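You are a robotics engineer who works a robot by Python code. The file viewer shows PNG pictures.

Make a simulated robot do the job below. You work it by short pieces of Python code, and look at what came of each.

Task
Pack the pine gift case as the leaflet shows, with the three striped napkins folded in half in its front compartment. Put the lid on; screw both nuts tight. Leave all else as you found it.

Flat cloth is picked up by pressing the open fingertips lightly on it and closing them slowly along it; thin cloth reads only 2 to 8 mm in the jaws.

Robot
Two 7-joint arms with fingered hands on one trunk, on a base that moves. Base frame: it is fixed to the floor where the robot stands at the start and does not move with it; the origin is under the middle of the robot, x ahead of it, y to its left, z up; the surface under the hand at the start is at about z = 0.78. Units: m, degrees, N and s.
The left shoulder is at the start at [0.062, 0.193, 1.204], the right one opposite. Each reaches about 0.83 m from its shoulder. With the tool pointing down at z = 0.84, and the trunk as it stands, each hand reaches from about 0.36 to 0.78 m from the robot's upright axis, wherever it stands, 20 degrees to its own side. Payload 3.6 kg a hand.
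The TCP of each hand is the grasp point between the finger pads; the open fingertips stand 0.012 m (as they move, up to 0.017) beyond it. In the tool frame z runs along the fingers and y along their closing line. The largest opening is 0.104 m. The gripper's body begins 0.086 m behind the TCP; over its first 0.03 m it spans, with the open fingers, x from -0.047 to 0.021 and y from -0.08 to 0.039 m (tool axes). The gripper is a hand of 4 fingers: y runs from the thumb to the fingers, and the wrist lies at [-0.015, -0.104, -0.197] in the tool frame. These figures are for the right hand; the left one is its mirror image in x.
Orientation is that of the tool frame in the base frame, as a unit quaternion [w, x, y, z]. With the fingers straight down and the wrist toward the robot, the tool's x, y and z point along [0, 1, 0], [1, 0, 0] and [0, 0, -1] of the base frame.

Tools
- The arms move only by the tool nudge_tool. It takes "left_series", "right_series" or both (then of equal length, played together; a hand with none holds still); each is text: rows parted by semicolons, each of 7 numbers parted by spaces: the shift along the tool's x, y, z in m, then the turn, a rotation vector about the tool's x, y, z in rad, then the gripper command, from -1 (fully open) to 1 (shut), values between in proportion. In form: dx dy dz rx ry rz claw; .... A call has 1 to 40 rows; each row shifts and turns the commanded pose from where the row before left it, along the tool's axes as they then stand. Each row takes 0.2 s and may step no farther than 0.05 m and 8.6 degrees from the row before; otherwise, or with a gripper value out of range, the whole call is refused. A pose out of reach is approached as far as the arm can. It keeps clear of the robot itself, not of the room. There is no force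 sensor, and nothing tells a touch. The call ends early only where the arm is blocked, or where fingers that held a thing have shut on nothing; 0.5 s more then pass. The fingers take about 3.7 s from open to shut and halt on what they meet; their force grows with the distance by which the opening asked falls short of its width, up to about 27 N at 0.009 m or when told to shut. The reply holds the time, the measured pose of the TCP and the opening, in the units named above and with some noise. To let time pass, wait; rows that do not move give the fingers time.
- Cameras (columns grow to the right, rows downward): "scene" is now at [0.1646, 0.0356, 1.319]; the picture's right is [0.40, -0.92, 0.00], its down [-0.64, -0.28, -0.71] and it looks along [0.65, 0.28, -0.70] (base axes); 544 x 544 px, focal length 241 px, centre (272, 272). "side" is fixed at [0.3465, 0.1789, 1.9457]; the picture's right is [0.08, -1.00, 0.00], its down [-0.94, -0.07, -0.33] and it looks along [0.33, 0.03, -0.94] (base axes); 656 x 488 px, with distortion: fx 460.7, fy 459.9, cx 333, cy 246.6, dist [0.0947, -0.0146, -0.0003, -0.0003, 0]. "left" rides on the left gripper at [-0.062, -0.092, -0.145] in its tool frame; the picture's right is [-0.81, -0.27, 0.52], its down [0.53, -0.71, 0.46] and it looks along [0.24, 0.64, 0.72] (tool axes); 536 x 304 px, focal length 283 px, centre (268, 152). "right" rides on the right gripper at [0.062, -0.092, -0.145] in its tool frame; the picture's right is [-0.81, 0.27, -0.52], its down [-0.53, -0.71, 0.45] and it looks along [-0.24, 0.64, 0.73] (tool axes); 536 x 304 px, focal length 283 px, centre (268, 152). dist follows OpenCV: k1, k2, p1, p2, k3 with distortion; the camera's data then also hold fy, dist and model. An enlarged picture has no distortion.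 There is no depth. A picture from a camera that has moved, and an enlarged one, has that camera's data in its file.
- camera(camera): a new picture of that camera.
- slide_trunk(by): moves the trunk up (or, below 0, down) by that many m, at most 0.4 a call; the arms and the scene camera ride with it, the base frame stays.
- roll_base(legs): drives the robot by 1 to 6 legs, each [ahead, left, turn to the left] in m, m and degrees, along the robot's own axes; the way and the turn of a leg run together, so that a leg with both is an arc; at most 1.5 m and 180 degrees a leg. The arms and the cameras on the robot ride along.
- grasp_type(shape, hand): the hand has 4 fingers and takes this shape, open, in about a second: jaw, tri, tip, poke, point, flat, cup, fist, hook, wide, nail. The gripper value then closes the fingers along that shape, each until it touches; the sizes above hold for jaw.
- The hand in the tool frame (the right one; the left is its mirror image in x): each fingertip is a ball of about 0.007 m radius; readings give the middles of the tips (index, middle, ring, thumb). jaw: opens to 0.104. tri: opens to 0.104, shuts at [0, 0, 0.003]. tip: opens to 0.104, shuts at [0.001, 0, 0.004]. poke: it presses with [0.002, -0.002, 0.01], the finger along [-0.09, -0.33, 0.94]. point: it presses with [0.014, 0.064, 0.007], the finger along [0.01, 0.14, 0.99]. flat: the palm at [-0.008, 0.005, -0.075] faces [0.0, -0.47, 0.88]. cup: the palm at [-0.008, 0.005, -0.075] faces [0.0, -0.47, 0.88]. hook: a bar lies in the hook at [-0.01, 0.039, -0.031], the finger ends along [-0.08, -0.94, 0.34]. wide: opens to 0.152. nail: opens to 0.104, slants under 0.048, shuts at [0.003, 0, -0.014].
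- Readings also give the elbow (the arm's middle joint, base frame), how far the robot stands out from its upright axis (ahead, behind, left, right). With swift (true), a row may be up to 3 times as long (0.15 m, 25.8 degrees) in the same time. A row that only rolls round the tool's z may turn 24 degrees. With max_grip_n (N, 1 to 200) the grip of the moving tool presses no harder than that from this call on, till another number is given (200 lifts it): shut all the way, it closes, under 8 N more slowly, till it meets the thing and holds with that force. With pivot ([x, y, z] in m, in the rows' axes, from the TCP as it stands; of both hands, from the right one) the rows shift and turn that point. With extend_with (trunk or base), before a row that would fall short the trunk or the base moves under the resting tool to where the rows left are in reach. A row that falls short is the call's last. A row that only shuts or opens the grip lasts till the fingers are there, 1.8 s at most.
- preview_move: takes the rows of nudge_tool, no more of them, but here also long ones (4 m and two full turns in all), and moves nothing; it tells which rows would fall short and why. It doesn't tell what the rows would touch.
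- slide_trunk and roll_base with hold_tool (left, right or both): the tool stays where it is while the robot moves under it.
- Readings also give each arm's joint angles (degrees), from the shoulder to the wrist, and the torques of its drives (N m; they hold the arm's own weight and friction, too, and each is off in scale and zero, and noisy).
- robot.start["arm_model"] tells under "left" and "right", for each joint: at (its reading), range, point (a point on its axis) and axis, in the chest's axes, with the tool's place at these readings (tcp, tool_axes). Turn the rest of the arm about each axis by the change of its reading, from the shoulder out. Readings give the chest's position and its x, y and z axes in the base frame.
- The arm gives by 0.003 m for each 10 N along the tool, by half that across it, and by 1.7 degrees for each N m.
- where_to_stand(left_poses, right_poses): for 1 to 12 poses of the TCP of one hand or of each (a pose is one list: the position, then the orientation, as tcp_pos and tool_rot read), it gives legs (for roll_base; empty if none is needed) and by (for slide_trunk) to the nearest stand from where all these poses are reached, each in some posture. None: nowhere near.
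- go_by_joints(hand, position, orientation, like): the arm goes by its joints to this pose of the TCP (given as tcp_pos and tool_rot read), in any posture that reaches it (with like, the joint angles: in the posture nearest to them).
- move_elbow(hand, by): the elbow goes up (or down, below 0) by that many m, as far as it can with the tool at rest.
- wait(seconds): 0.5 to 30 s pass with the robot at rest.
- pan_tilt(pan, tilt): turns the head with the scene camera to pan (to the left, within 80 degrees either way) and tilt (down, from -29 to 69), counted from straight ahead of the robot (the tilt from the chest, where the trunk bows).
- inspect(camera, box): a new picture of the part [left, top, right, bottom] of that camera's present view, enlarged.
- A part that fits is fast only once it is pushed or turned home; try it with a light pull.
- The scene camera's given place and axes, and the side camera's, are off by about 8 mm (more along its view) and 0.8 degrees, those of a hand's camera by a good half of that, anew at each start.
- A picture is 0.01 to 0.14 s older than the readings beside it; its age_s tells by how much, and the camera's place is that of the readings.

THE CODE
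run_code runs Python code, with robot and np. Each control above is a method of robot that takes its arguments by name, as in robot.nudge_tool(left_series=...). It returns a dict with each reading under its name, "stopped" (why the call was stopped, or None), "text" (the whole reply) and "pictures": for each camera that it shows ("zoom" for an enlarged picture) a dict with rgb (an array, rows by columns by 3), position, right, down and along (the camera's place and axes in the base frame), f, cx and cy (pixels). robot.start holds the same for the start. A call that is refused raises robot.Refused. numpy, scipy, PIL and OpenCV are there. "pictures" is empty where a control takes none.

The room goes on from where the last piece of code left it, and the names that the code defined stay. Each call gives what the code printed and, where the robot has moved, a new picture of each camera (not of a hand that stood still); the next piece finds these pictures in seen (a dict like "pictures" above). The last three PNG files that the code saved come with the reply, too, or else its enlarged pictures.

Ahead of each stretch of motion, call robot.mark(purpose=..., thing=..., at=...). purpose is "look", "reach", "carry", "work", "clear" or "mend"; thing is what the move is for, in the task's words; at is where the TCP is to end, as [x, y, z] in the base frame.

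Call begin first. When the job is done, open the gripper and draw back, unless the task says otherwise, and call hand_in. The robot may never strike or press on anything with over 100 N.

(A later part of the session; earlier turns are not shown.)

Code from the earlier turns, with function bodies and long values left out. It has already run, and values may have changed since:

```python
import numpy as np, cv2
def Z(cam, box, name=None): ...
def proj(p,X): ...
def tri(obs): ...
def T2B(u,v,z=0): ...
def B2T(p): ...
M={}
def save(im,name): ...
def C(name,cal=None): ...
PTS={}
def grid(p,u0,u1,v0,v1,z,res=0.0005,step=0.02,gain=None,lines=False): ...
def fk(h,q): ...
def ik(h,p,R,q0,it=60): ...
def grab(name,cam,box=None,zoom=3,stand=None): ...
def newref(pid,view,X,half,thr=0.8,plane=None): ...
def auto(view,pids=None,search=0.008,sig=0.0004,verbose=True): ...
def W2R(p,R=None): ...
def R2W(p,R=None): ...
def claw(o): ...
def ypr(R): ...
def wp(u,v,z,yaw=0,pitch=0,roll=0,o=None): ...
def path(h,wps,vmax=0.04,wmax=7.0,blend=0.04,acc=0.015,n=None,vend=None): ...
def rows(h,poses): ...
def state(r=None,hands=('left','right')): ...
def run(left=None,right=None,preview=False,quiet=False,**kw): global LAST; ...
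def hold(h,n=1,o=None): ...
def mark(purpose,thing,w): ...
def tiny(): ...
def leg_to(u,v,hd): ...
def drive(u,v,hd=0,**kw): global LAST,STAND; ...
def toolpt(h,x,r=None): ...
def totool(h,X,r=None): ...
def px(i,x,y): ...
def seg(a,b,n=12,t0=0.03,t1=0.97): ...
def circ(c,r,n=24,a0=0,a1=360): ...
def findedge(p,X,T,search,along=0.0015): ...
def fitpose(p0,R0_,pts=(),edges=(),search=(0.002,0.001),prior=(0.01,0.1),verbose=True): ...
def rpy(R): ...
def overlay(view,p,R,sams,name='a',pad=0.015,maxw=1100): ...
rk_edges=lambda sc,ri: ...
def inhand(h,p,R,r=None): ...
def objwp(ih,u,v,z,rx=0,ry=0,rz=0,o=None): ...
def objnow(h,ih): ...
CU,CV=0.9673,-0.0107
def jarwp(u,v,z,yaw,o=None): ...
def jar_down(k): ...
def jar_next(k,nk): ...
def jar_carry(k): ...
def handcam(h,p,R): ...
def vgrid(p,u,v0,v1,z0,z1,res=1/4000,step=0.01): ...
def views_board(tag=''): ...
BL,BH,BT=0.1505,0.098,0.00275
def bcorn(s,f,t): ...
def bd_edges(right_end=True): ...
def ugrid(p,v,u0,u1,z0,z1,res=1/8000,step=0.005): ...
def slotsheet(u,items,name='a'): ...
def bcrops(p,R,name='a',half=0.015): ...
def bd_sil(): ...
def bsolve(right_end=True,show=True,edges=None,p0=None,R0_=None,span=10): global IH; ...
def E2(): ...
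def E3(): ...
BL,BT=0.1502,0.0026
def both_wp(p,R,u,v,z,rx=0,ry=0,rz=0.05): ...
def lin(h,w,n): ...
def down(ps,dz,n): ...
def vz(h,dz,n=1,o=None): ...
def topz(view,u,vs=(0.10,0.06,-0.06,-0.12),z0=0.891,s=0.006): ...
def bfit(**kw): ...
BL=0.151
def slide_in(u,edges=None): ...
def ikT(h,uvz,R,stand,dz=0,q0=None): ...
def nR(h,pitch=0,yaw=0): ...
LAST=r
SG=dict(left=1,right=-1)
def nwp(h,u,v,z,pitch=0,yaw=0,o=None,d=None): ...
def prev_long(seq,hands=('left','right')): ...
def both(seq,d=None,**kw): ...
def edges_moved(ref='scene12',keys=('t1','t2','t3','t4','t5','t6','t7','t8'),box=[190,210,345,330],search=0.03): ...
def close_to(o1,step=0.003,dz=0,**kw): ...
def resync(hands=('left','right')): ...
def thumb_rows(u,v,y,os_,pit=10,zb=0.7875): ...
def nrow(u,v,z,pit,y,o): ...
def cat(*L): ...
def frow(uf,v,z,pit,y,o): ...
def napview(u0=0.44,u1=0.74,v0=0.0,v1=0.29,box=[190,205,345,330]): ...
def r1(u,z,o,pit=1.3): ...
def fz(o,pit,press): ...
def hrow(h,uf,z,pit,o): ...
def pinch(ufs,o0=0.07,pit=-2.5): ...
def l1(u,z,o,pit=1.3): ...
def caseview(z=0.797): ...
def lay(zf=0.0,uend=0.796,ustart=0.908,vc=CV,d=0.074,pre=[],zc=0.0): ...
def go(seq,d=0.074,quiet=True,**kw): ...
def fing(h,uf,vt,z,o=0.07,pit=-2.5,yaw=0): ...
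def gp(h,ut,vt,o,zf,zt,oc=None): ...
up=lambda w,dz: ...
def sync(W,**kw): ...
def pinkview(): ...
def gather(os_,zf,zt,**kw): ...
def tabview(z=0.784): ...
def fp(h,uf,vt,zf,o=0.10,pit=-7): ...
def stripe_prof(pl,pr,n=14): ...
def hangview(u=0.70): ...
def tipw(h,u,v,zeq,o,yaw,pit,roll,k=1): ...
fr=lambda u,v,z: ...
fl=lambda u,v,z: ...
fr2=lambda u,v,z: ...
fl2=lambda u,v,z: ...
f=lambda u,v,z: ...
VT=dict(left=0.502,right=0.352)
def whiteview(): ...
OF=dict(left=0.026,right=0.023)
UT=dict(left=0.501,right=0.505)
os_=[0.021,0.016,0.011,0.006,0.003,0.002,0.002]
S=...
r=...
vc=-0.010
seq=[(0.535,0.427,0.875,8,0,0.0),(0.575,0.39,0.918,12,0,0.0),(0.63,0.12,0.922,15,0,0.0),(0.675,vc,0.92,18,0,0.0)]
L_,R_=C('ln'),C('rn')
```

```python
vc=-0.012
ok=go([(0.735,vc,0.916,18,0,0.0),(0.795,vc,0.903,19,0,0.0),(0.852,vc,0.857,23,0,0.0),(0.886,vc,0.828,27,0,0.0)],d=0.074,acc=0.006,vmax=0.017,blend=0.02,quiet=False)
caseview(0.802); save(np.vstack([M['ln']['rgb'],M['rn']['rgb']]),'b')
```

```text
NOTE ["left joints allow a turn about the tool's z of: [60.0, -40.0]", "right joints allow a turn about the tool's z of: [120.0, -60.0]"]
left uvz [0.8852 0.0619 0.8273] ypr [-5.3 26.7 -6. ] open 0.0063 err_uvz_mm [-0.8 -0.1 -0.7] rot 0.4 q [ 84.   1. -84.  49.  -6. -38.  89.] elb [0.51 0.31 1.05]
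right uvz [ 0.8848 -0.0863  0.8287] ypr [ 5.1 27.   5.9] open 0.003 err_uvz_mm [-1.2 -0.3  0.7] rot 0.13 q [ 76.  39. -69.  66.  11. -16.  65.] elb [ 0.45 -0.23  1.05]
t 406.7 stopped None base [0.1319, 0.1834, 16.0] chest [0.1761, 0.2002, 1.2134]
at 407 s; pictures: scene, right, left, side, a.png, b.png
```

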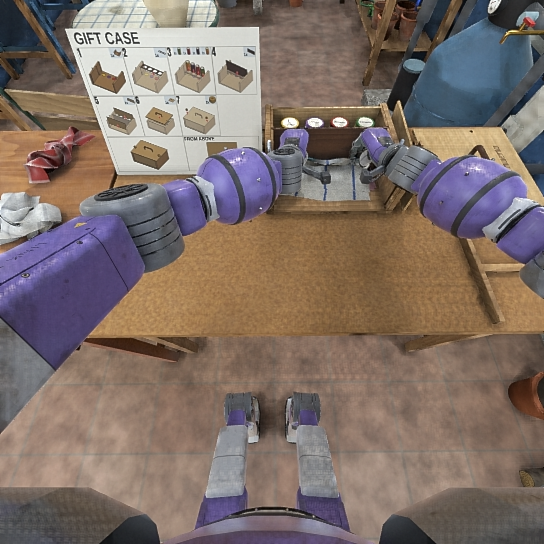

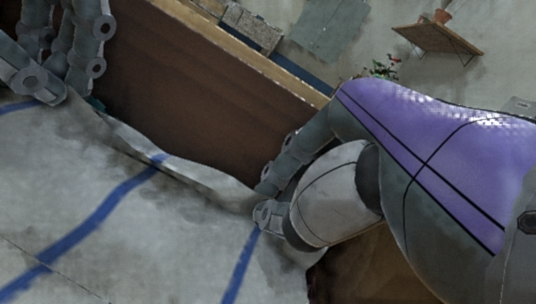

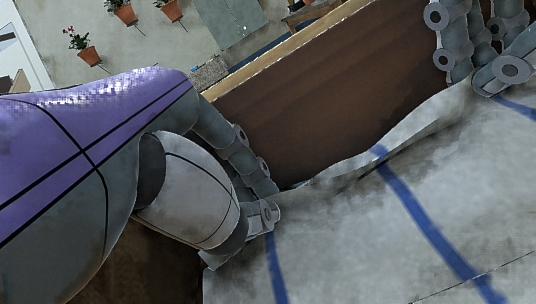

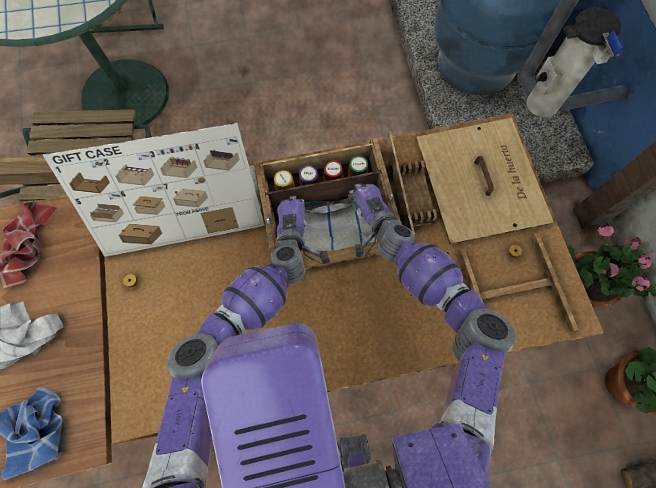

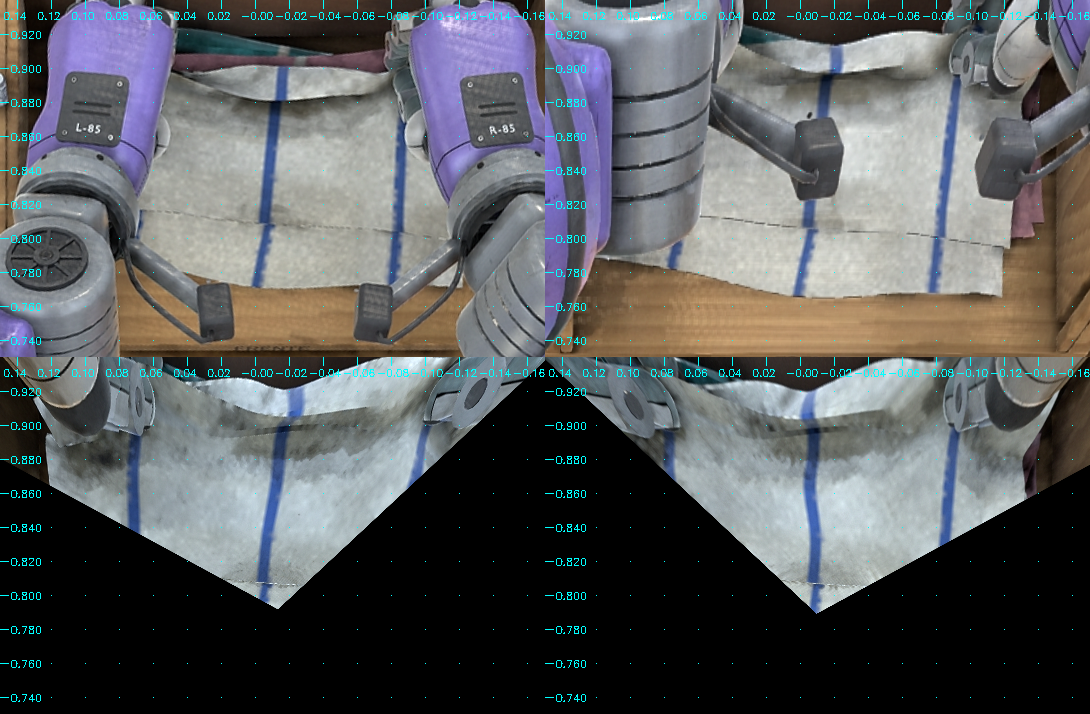

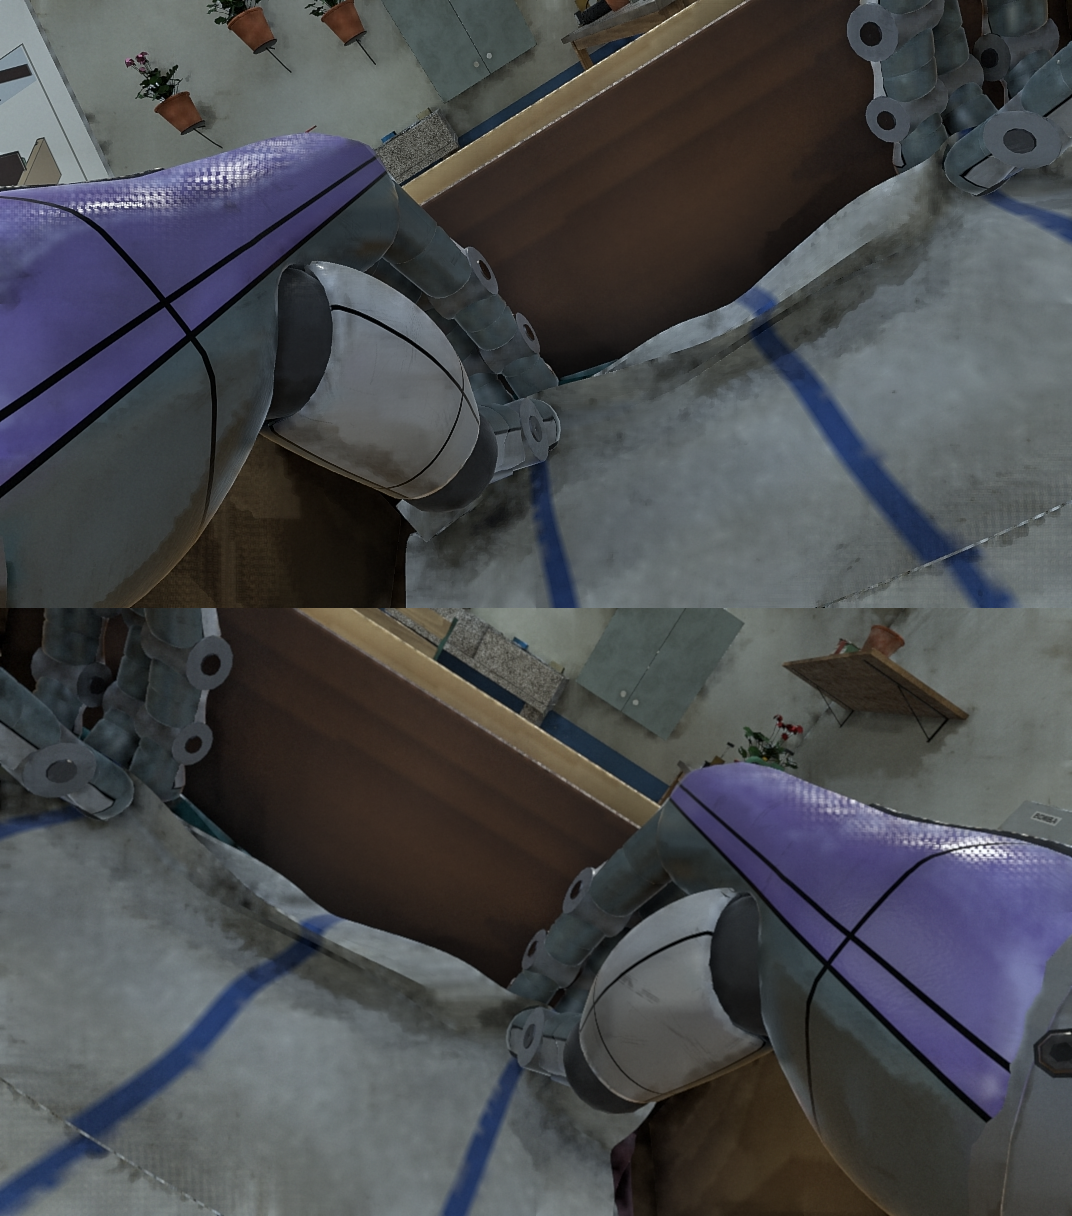

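```python
S={h:lin(h,nwp(h,0.893,vc,0.828,32,0,0.0,0.074),3) for h in SG}
for h in SG: S[h]+=[nwp(h,0.893,vc,z,32,0,0.02,0.074) for z in (0.8285,0.829,0.830)]
r=run(**S,preview=True)
if 'every row is in reach' in r['text']:
    r=run(**S,quiet=True)
    if r['stopped']: resync()
    mark('clear','white napkin',fr(0.83,-0.085,0.84))
    W=dict(left=[nwp('left',0.896,vc,0.858,30,0,0.024,0.074),nwp('left',0.85,vc,0.868,12,0,0.05,0.074),fl(0.835,0.062,0.84)],
           right=[nwp('right',0.896,vc,0.858,30,0,0.024,0.074),nwp('right',0.85,vc,0.868,12,0,0.05,0.074),fr(0.825,-0.085,0.84)])
    S=sync(W,vmax=0.017,wmax=6,acc=0.005,blend=0.015)
    r=run(**S,preview=True)
    if 'every row is in reach' in r['text']: r=run(**S)
caseview(0.802); save(np.vstack([M['ln']['rgb'],M['rn']['rgb']]),'b')
```

```text
6 rows; every row is in reach
left fingertips at the last pose, as now bent (base frame): [[0.849, 0.31, 0.832], [0.845, 0.324, 0.83], [0.838, 0.341, 0.83], [0.835, 0.311, 0.827]]
right fingertips at the last pose, as now bent (base frame): [[0.886, 0.18, 0.833], [0.891, 0.163, 0.831], [0.894, 0.146, 0.831], [0.877, 0.17, 0.829]]
NOTE ["left joints allow a turn about the tool's z of: [60.0, -40.0]", "right joints allow a turn about the tool's z of: [120.0, -60.0]"]
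12 rows; every row is in reach
left fingertips at the last pose, as now bent (base frame): [[0.762, 0.275, 0.838], [0.756, 0.291, 0.836], [0.754, 0.309, 0.838], [0.725, 0.274, 0.84]]
right fingertips at the last pose, as now bent (base frame): [[0.784, 0.159, 0.839], [0.79, 0.143, 0.838], [0.797, 0.127, 0.84], [0.754, 0.14, 0.843]]
NOTE ["left joints allow a turn about the tool's z of: [70.0, -50.0]", "right joints allow a turn about the tool's z of: [110.0, -70.0]"]
left uvz [0.7917 0.0559 0.8428] ypr [-4.8 -4.1 -5.9] open 0.069 err_uvz_mm [-0.5  0.7 -0.1] rot 0.23 q [ 91.   4. -81.  64.  40. -63.  63.] elb [0.53 0.33 1.08]
right uvz [ 0.7807 -0.0787  0.8435] ypr [ 4.8 -3.8  5.9] open 0.0707 err_uvz_mm [-1.5 -0.5  0.6] rot 0.35 q [ 98.  48. -95.  85.  60. -42.  47.] elb [ 0.46 -0.27  1.14]
t 411.9 stopped None base [0.1319, 0.1834, 16.0] chest [0.1761, 0.2004, 1.2133]
at 412 s; pictures: scene, right, left, side, a.png, b.png
```

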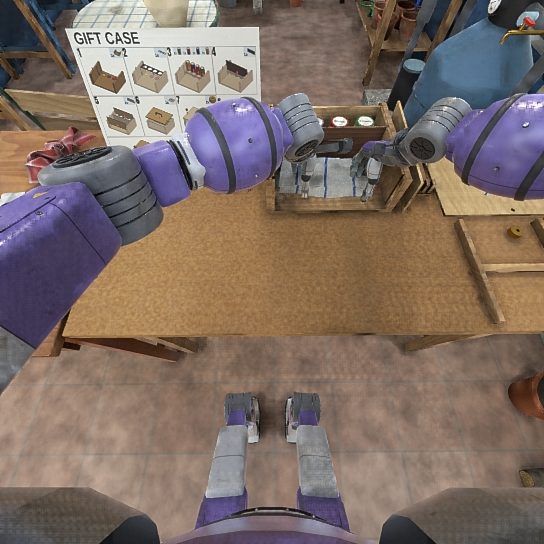

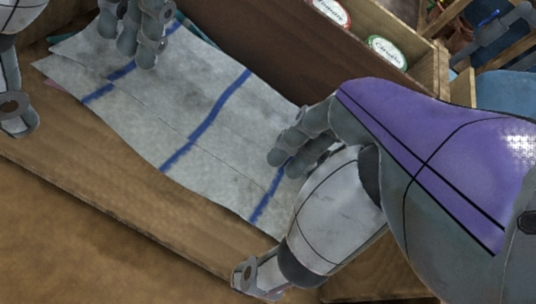

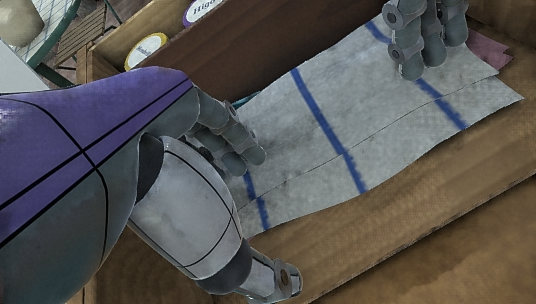

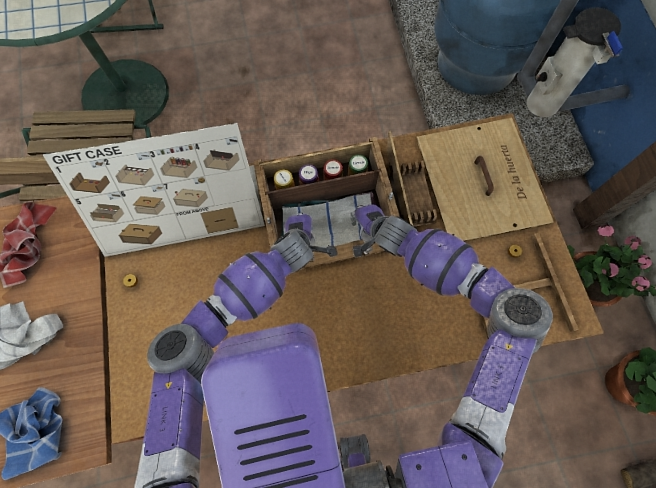

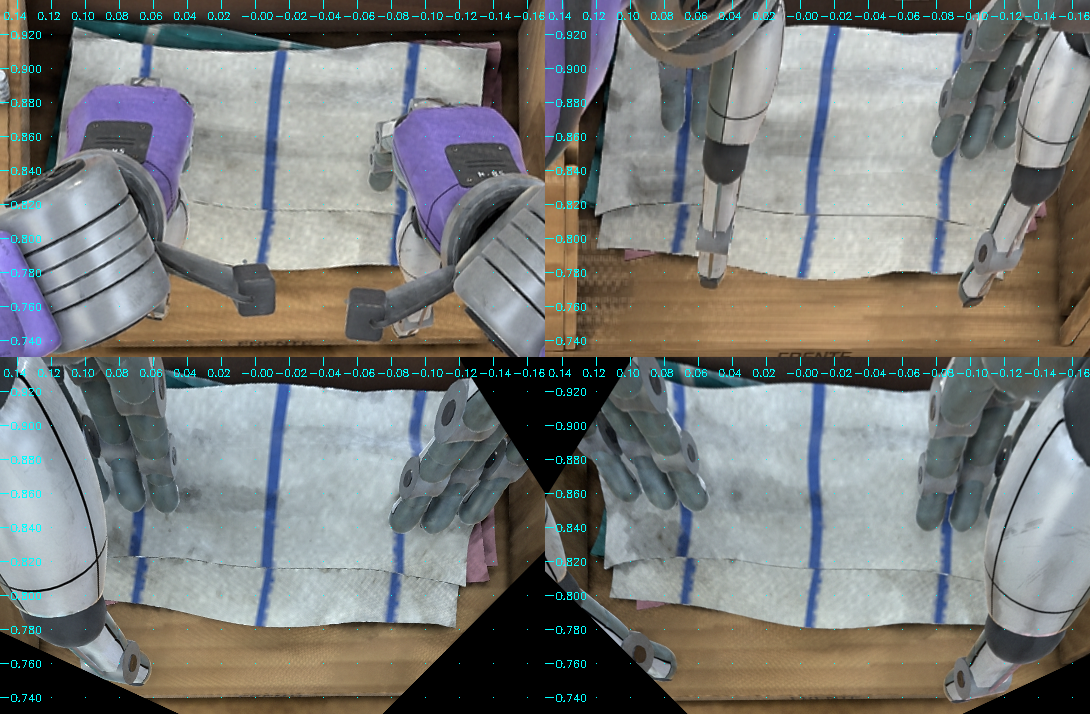

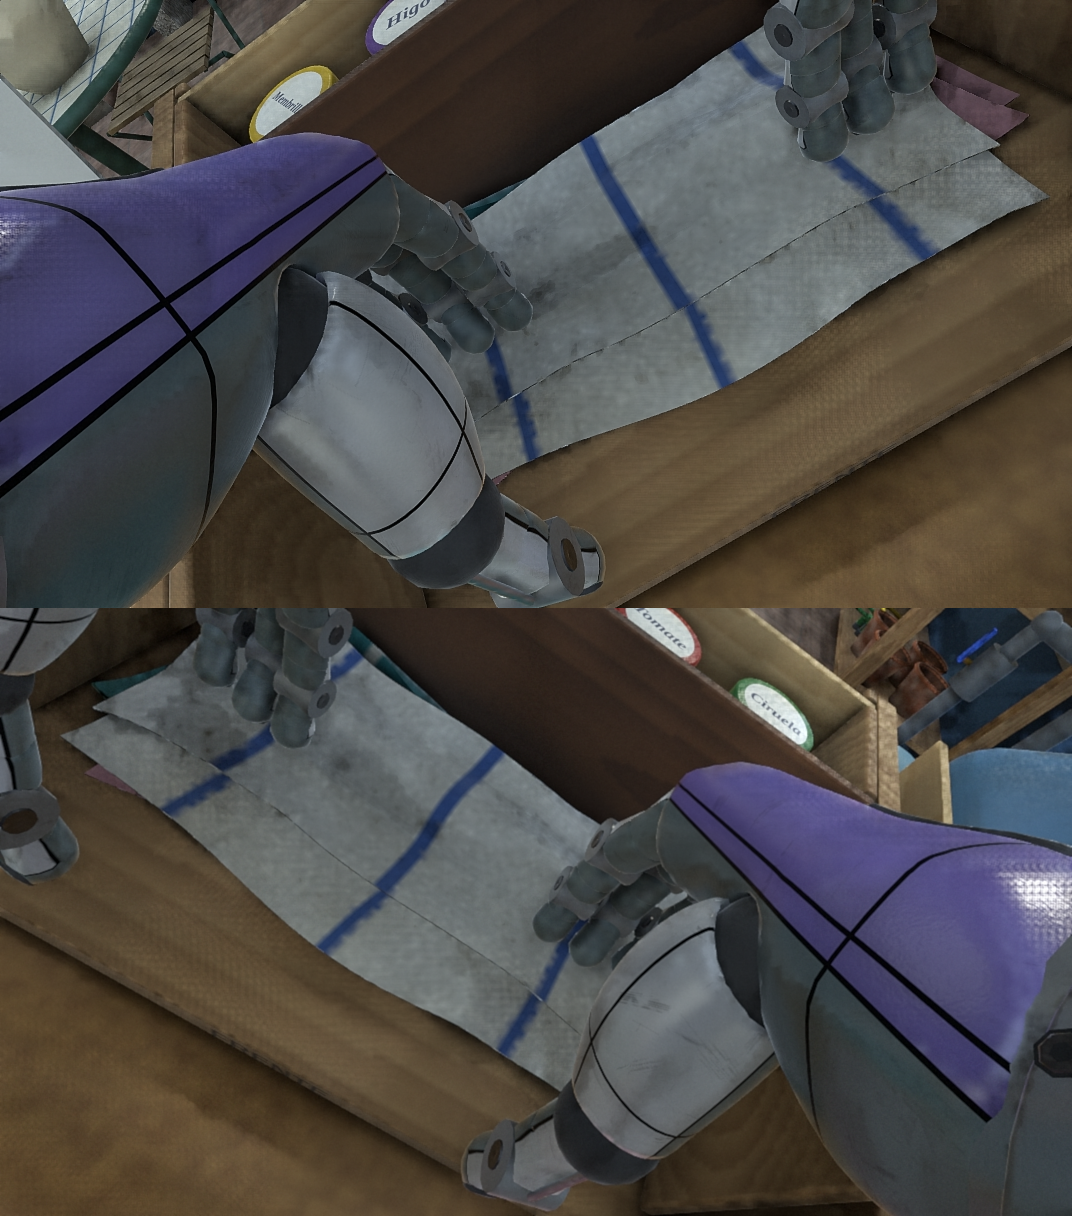

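```python
ZE=0.8063
st=dict(left=(0.835,0.062,0.022),right=(0.826,-0.085,0.026))
ff=dict(left=fl,right=fr)
W={h:[ff[h](*st[h][:2],ZE+0.006)] for h in SG}
S=sync(W,vmax=0.014,acc=0.006,vend=0.005)
for h in SG:
    S[h]+=[ff[h](*st[h][:2],ZE+0.002),ff[h](*st[h][:2],ZE)]+[ff[h](st[h][0]-st[h][2]*k/6,st[h][1],ZE) for k in range(1,7)]
mark('work','white napkin',S['right'][-1]); r=run(**S)
caseview(0.80); save(np.vstack([M['ln']['rgb'],M['rn']['rgb']]),'b')
```

```text
NOTE ["left joints allow a turn about the tool's z of: [70.0, -50.0]", "right joints allow a turn about the tool's z of: [120.0, -10.0]"]
left uvz [0.771  0.0556 0.8105] ypr [-4.9 -3.7 -5.8] open 0.069 err_uvz_mm [0.7 0.4 1.3] rot 0.37 q [ 87.   6. -84.  67.  35. -62.  68.] elb [0.52 0.33 1.06]
right uvz [ 0.7559 -0.0785  0.8104] ypr [ 4.8 -3.9  5.9] open 0.0703 err_uvz_mm [-1.4 -0.3  1.2] rot 0.25 q [ 95.  50. -96.  88.  54. -40.  52.] elb [ 0.45 -0.27  1.13]
t 414.7 stopped None base [0.1319, 0.1834, 16.0] chest [0.1758, 0.2004, 1.213]
at 415 s; pictures: scene, right, left, side, a.png, b.png
```

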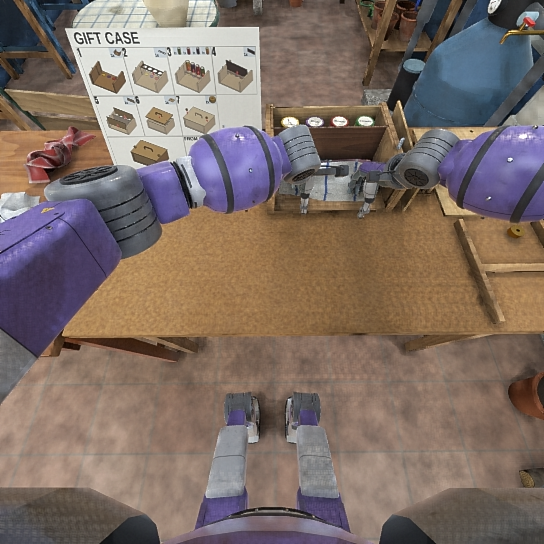

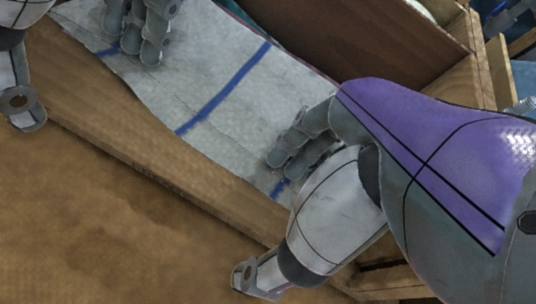

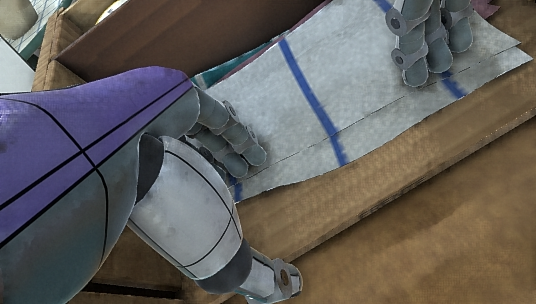

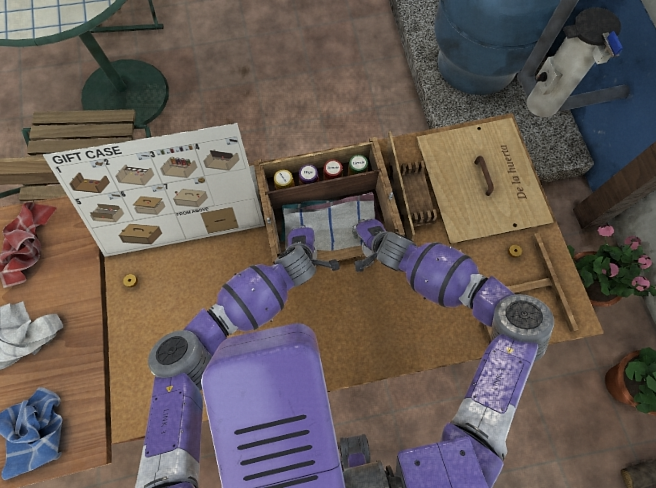

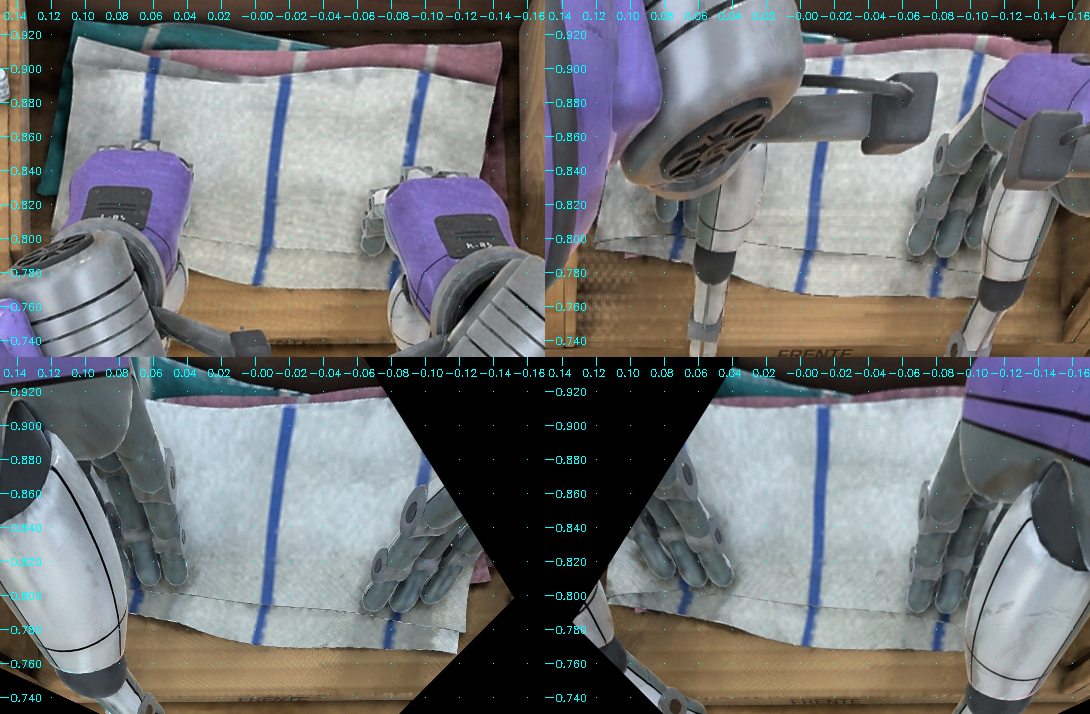

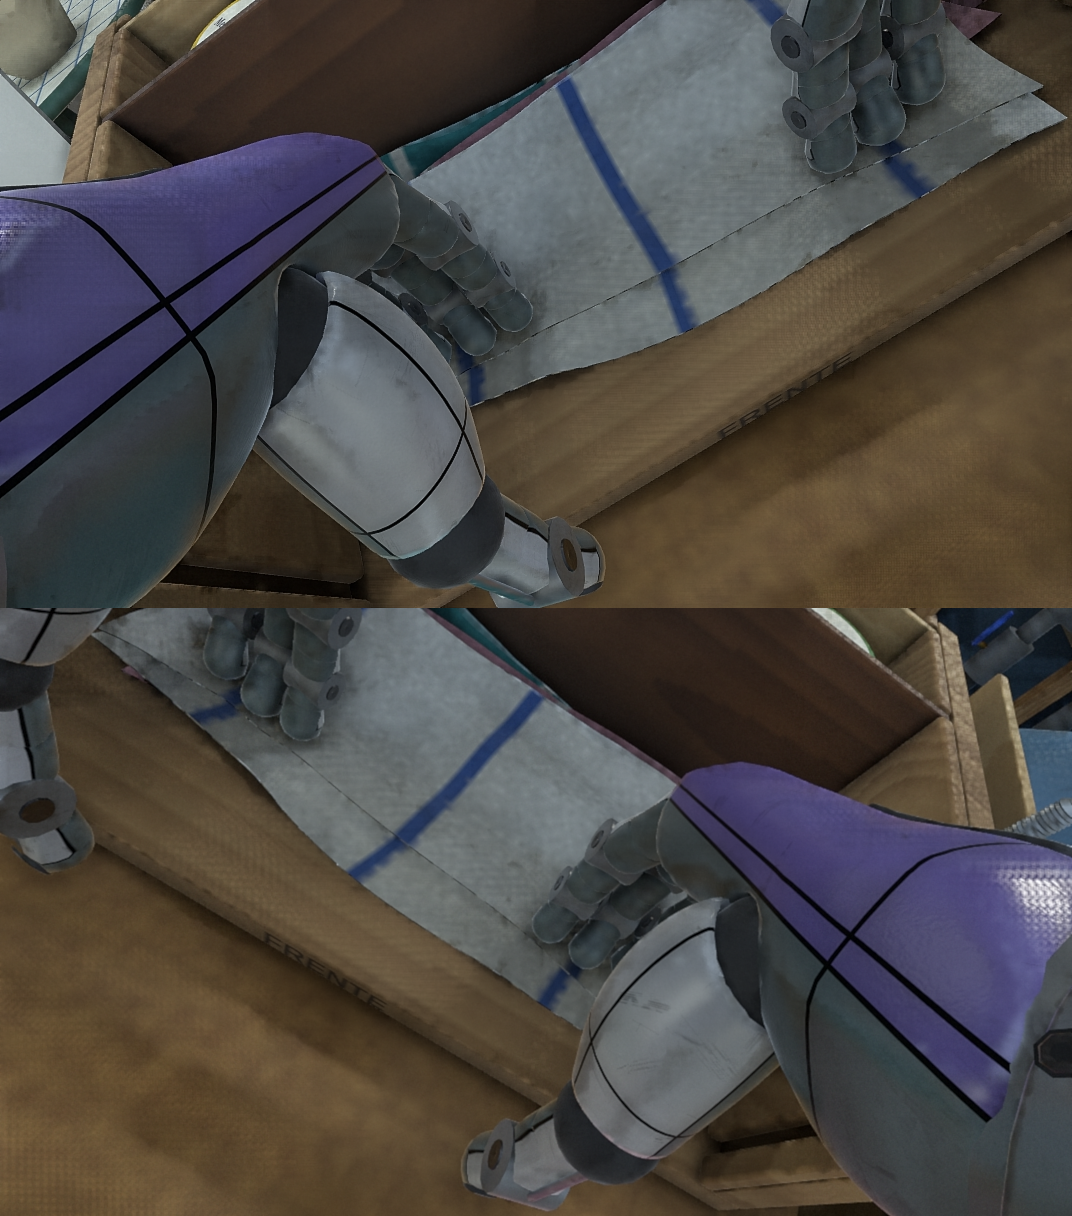

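```python
print(BL,BH,BT); print({k:np.round(B2T(v),4) for k,v in PTS.items() if k.startswith(('lid','nut','stud','a','ba'))})
```

```text
0.151 0.098 0.0026
{'studL': array([0.8426, 0.144 , 0.9173]), 'studR': array([ 0.8433, -0.166 ,  0.9171]), 'lidh': array([ 1.0538, -0.4962,  0.7874]), 'lidh2': array([ 0.7437, -0.4963,  0.7874])}
at 415 s; pictures: none, as the robot has not moved
```

```python
a=Z('side',[75,170,255,260],'a'); b=Z('side',[405,105,565,270],'b'); c=Z('scene',[400,115,544,250],'c')
```

```text
at 415 s; pictures: a.png, b.png, c.png
```

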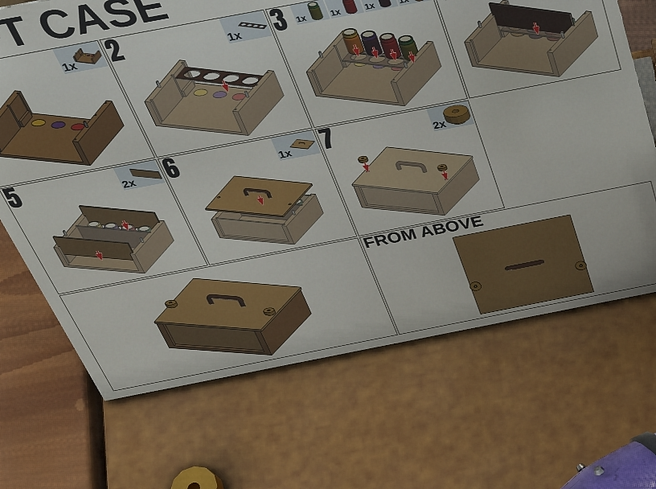

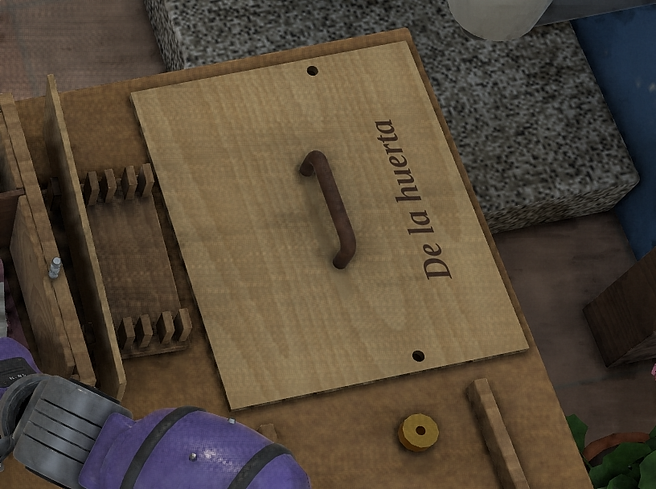

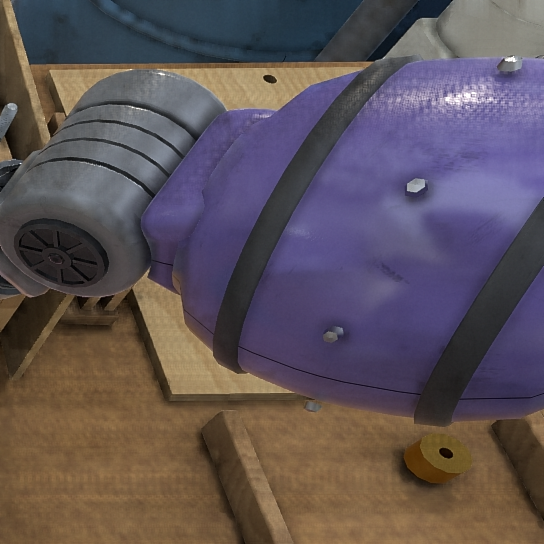

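```python
grab('dl','side',[405,105,565,270],6)
save(grid(C('dl'),0.68,1.09,-0.63,-0.29,0.7874,1/2800,step=0.02),'a')
for k in M:
    if M[k]['cam']=='scene': print(k,M[k]['stand'],M[k]['rgb'].shape,B2T(C(k)['position']),np.round(proj(C(k),T2B(0.9,-0.455,0.82))[0]))
save(np.vstack([ugrid(C(v),-0.457,0.82,0.98,0.775,0.85,1/5000,0.01) for v in ('dl','scene12','scene0')]),'b')
```

```text
scene0 0 (1099, 2399, 3) [ 0.1711 -0.0138  1.3282] [1874.  315.]
scene1 0 (1399, 2499, 3) [ 0.146  -0.0448  1.2975] [1637.  390.]
scene2 0 (949, 1149, 3) [ 0.146  -0.0449  1.2979] [537. 240.]
scene3 1 (1524, 2719, 3) [0.4812 0.0004 1.2981] [2266.  472.]
scene4 1 (959, 1139, 3) [0.4812 0.0003 1.2979] [1610.  538.]
scene5 1 (599, 1139, 3) [0.4808 0.0004 1.2986] [1609.  418.]
scene6 1 (839, 1139, 3) [0.4808 0.0004 1.2985] [1609.  419.]
scene7 1 (545, 545, 3) [0.4812 0.0003 1.2983] [1105.  454.]
sj 1 (545, 545, 3) [0.4814 0.0004 1.2979] [1568.  454.]
scene8 1 (899, 599, 3) [0.4813 0.0004 1.2979] [770. 448.]
scene9 1 (719, 779, 3) [0.4811 0.0003 1.298 ] [710. 718.]
sb 1 (719, 1139, 3) [0.4804 0.0003 1.2985] [1578.  538.]
scene10 1 (899, 599, 3) [0.4807 0.0003 1.2987] [768. 448.]
scene11 1 (839, 1109, 3) [0.4807 0.0003 1.2987] [1578.  418.]
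scene12 2 (649, 1974, 3) [0.3347 0.1403 1.2987] [2049. -213.]
sn 2 (543, 699, 3) [0.3346 0.1401 1.2985] [920. 220.]
sw 2 (559, 659, 3) [0.3348 0.1401 1.2987] [1699. -211.]
at 415 s; pictures: a.png, b.png
```

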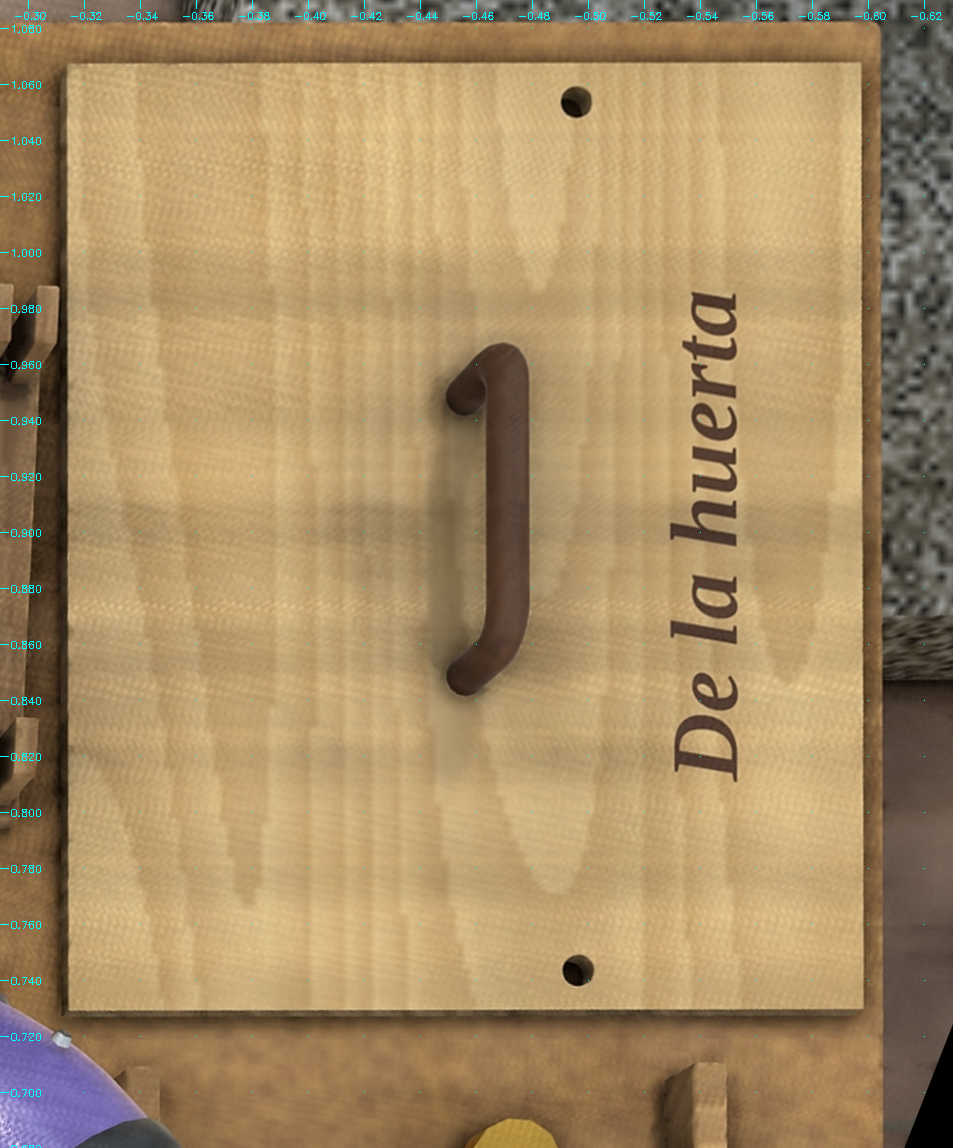

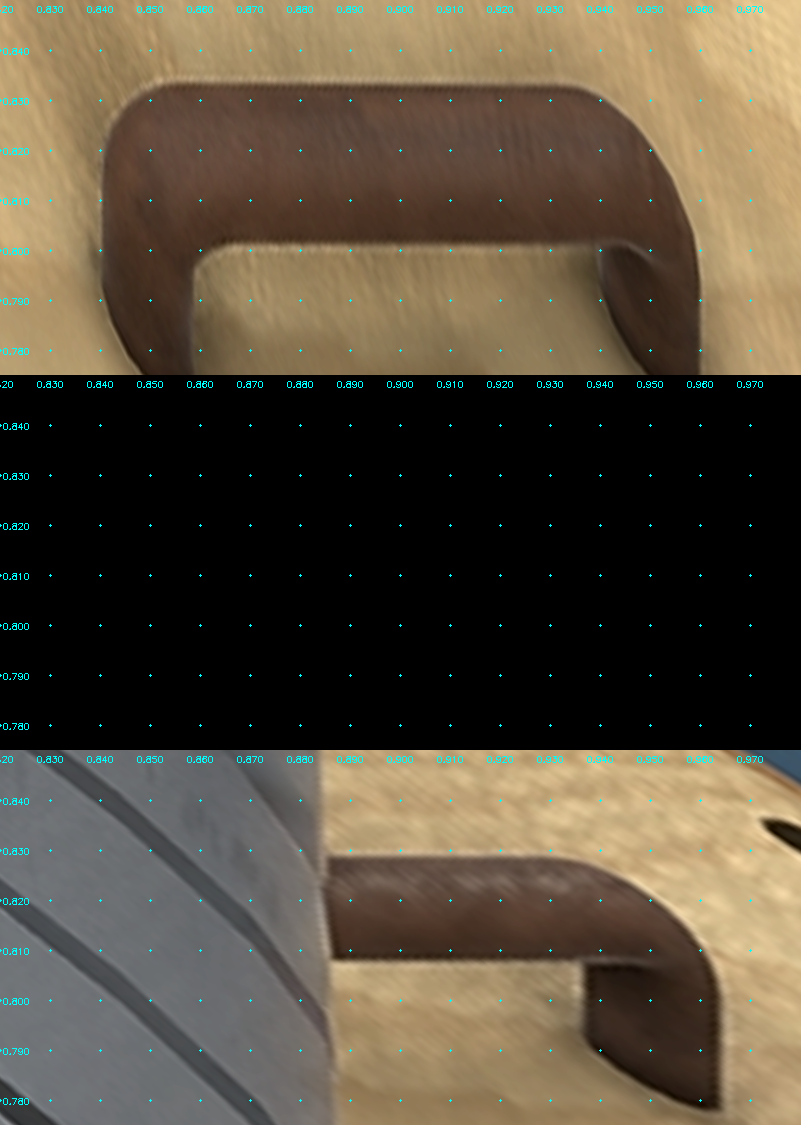

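```python
s=grab('s_now','scene',None,2); save(s['rgb'],'a')
d=grab('d_now','side',None,2); save(d['rgb'],'b')
state()
print(LAST['text'])
```

```text
left uvz [0.771  0.0556 0.8105] ypr [-4.9 -3.7 -5.8] open 0.069 err_uvz_mm [0.7 0.4 1.3] rot 0.37 q [ 87.   6. -84.  67.  35. -62.  68.] elb [0.52 0.33 1.06]
right uvz [ 0.7559 -0.0785  0.8104] ypr [ 4.8 -3.9  5.9] open 0.0703 err_uvz_mm [-1.4 -0.3  1.2] rot 0.25 q [ 95.  50. -96.  88.  54. -40.  52.] elb [ 0.45 -0.27  1.13]
t 414.7 stopped None base [0.1319, 0.1834, 16.0] chest [0.1758, 0.2004, 1.213]
time_s: 414.7
left_tcp_pos: [0.7231, 0.272, 0.8105]
left_tool_rot: [0.019, 0.63, 0.775, -0.057]
left_opening: 0.069
left_shape: jaw
left_fingertips: [[-0.0061, 0.0412, 0.0041], [0.0118, 0.0422, 0.0038], [0.0284, 0.0415, -0.001], [0.0003, -0.0429, 0.0036]]
left_joint angles: [87.4, 5.8, -83.7, 66.7, 35.3, -61.5, 68.0]
left_joint torques: [15.43, -3.46, 5.89, 2.8, 0.21, -0.15, -0.16]
left_elbow: [0.408, 0.47, 1.063]
right_tcp_pos: [0.7467, 0.1391, 0.8104]
right_tool_rot: [-0.062, 0.565, 0.823, 0.001]
right_opening: 0.0703
right_shape: jaw
right_fingertips: [[0.0063, 0.0417, 0.0037], [-0.0108, 0.0409, 0.0037], [-0.0282, 0.0432, -0.0003], [-0.0001, -0.0427, 0.0033]]
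right_joint angles: [94.9, 50.1, -96.5, 88.0, 53.8, -40.0, 52.4]
right_joint torques: [12.83, 2.13, 5.94, 1.28, -0.11, 0.27, 0.01]
right_elbow: [0.508, -0.134, 1.126]
left joints allow a turn about the tool's z of: [70.0, -50.0]
right joints allow a turn about the tool's z of: [120.0, -10.0]
trunk travel left (down, up): [-0.436, 0.1]
robot x, y, heading: [0.1319, 0.1834, 16.0]
stands out: [0.66, 0.26, 0.26, 0.48]
chest position: [0.1758, 0.2004, 1.213]
chest axes: [[0.8715, 0.2519, -0.4208], [-0.2777, 0.9607, -0.0001], [0.4042, 0.1169, 0.9072]]
head pan, tilt: [0.0, 66.0]
at 415 s; pictures: a.png, b.png
```

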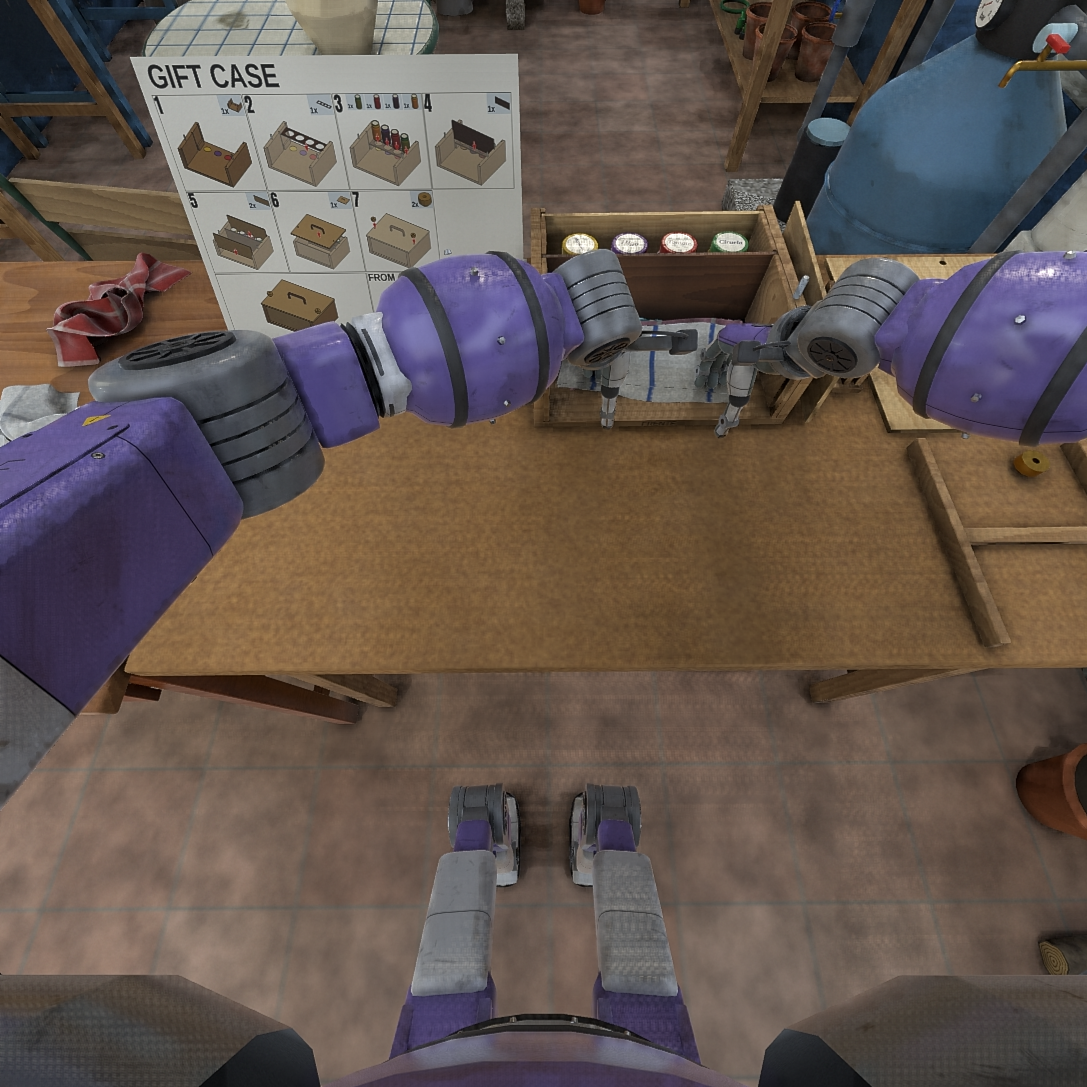

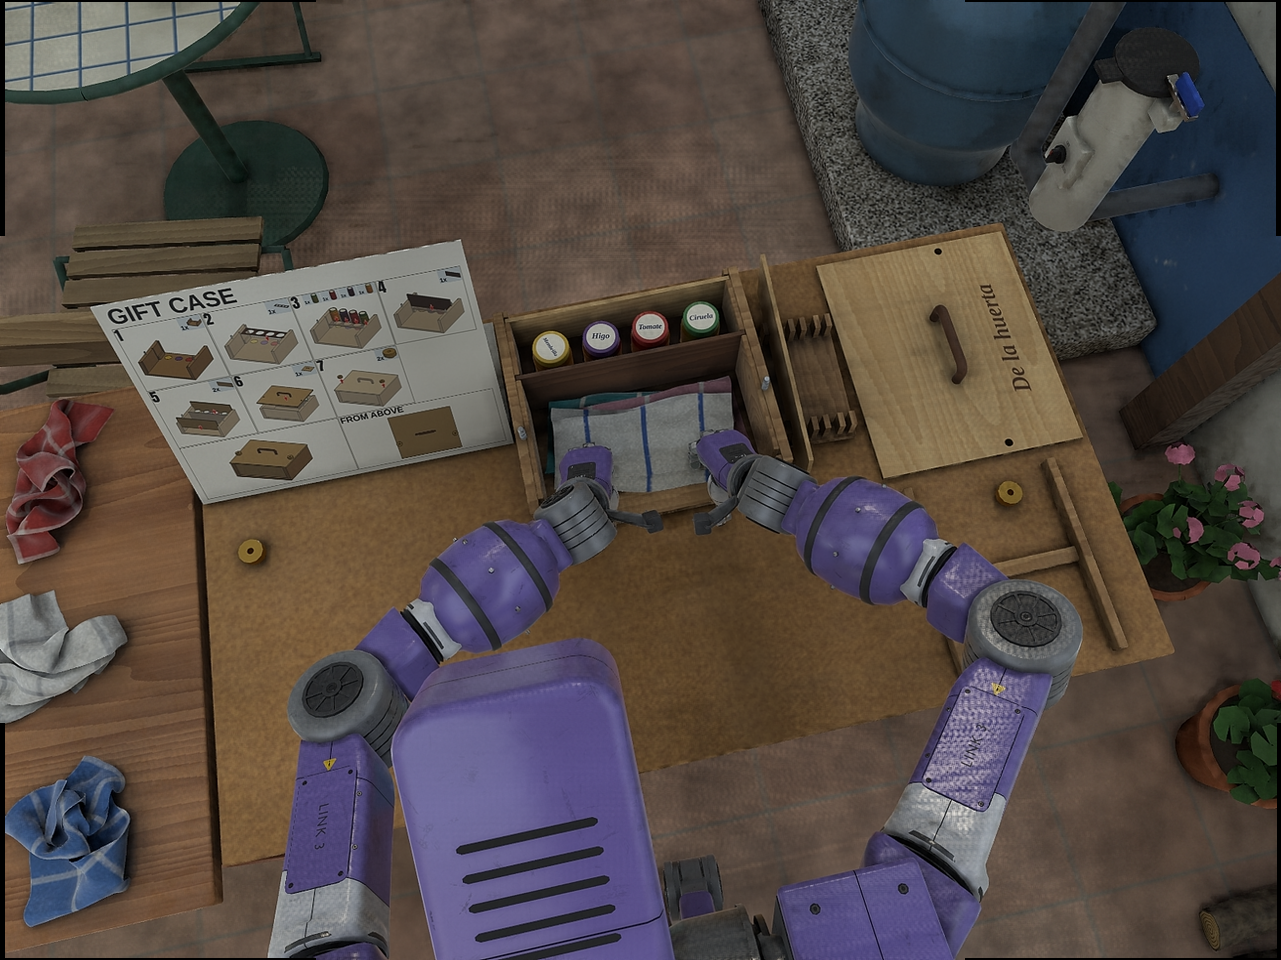

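```python
for nm,X in (('nL',T2B(0.80,0.525,0.785)),('nR',T2B(0.675,-0.475,0.785))):
    for cam,base in (('side','d_now'),('scene','s_now')):
        c=C(base); uv=proj(c,X)[0]; print(nm,cam,uv/2)
pz=robot.inspect(camera='side',box=[90,170,260,260])['pictures']['zoom']; save(pz['rgb'],'c')
grab('dnL','side',[100,250,170,310],6); grab('dnR','side',[480,220,550,280],6); grab('snR','scene',[480,200,544,260],6)
ims=[grid(C('dnL'),0.76,0.84,0.485,0.565,0.792,res=1/5000,step=0.01),grid(C('dnR'),0.635,0.715,-0.515,-0.435,0.792,res=1/5000,step=0.01),grid(C('snR'),0.635,0.715,-0.515,-0.435,0.792,res=1/5000,step=0.01)]
save(np.hstack([i[:399,:399] for i in ims]),'a')
```

```text
nL side [125.9797 277.3275]
nL scene [130.8415 196.4192]
nR side [504.9078 246.0019]
nR scene [514.9914 231.9581]
at 415 s; pictures: c.png, a.png
```

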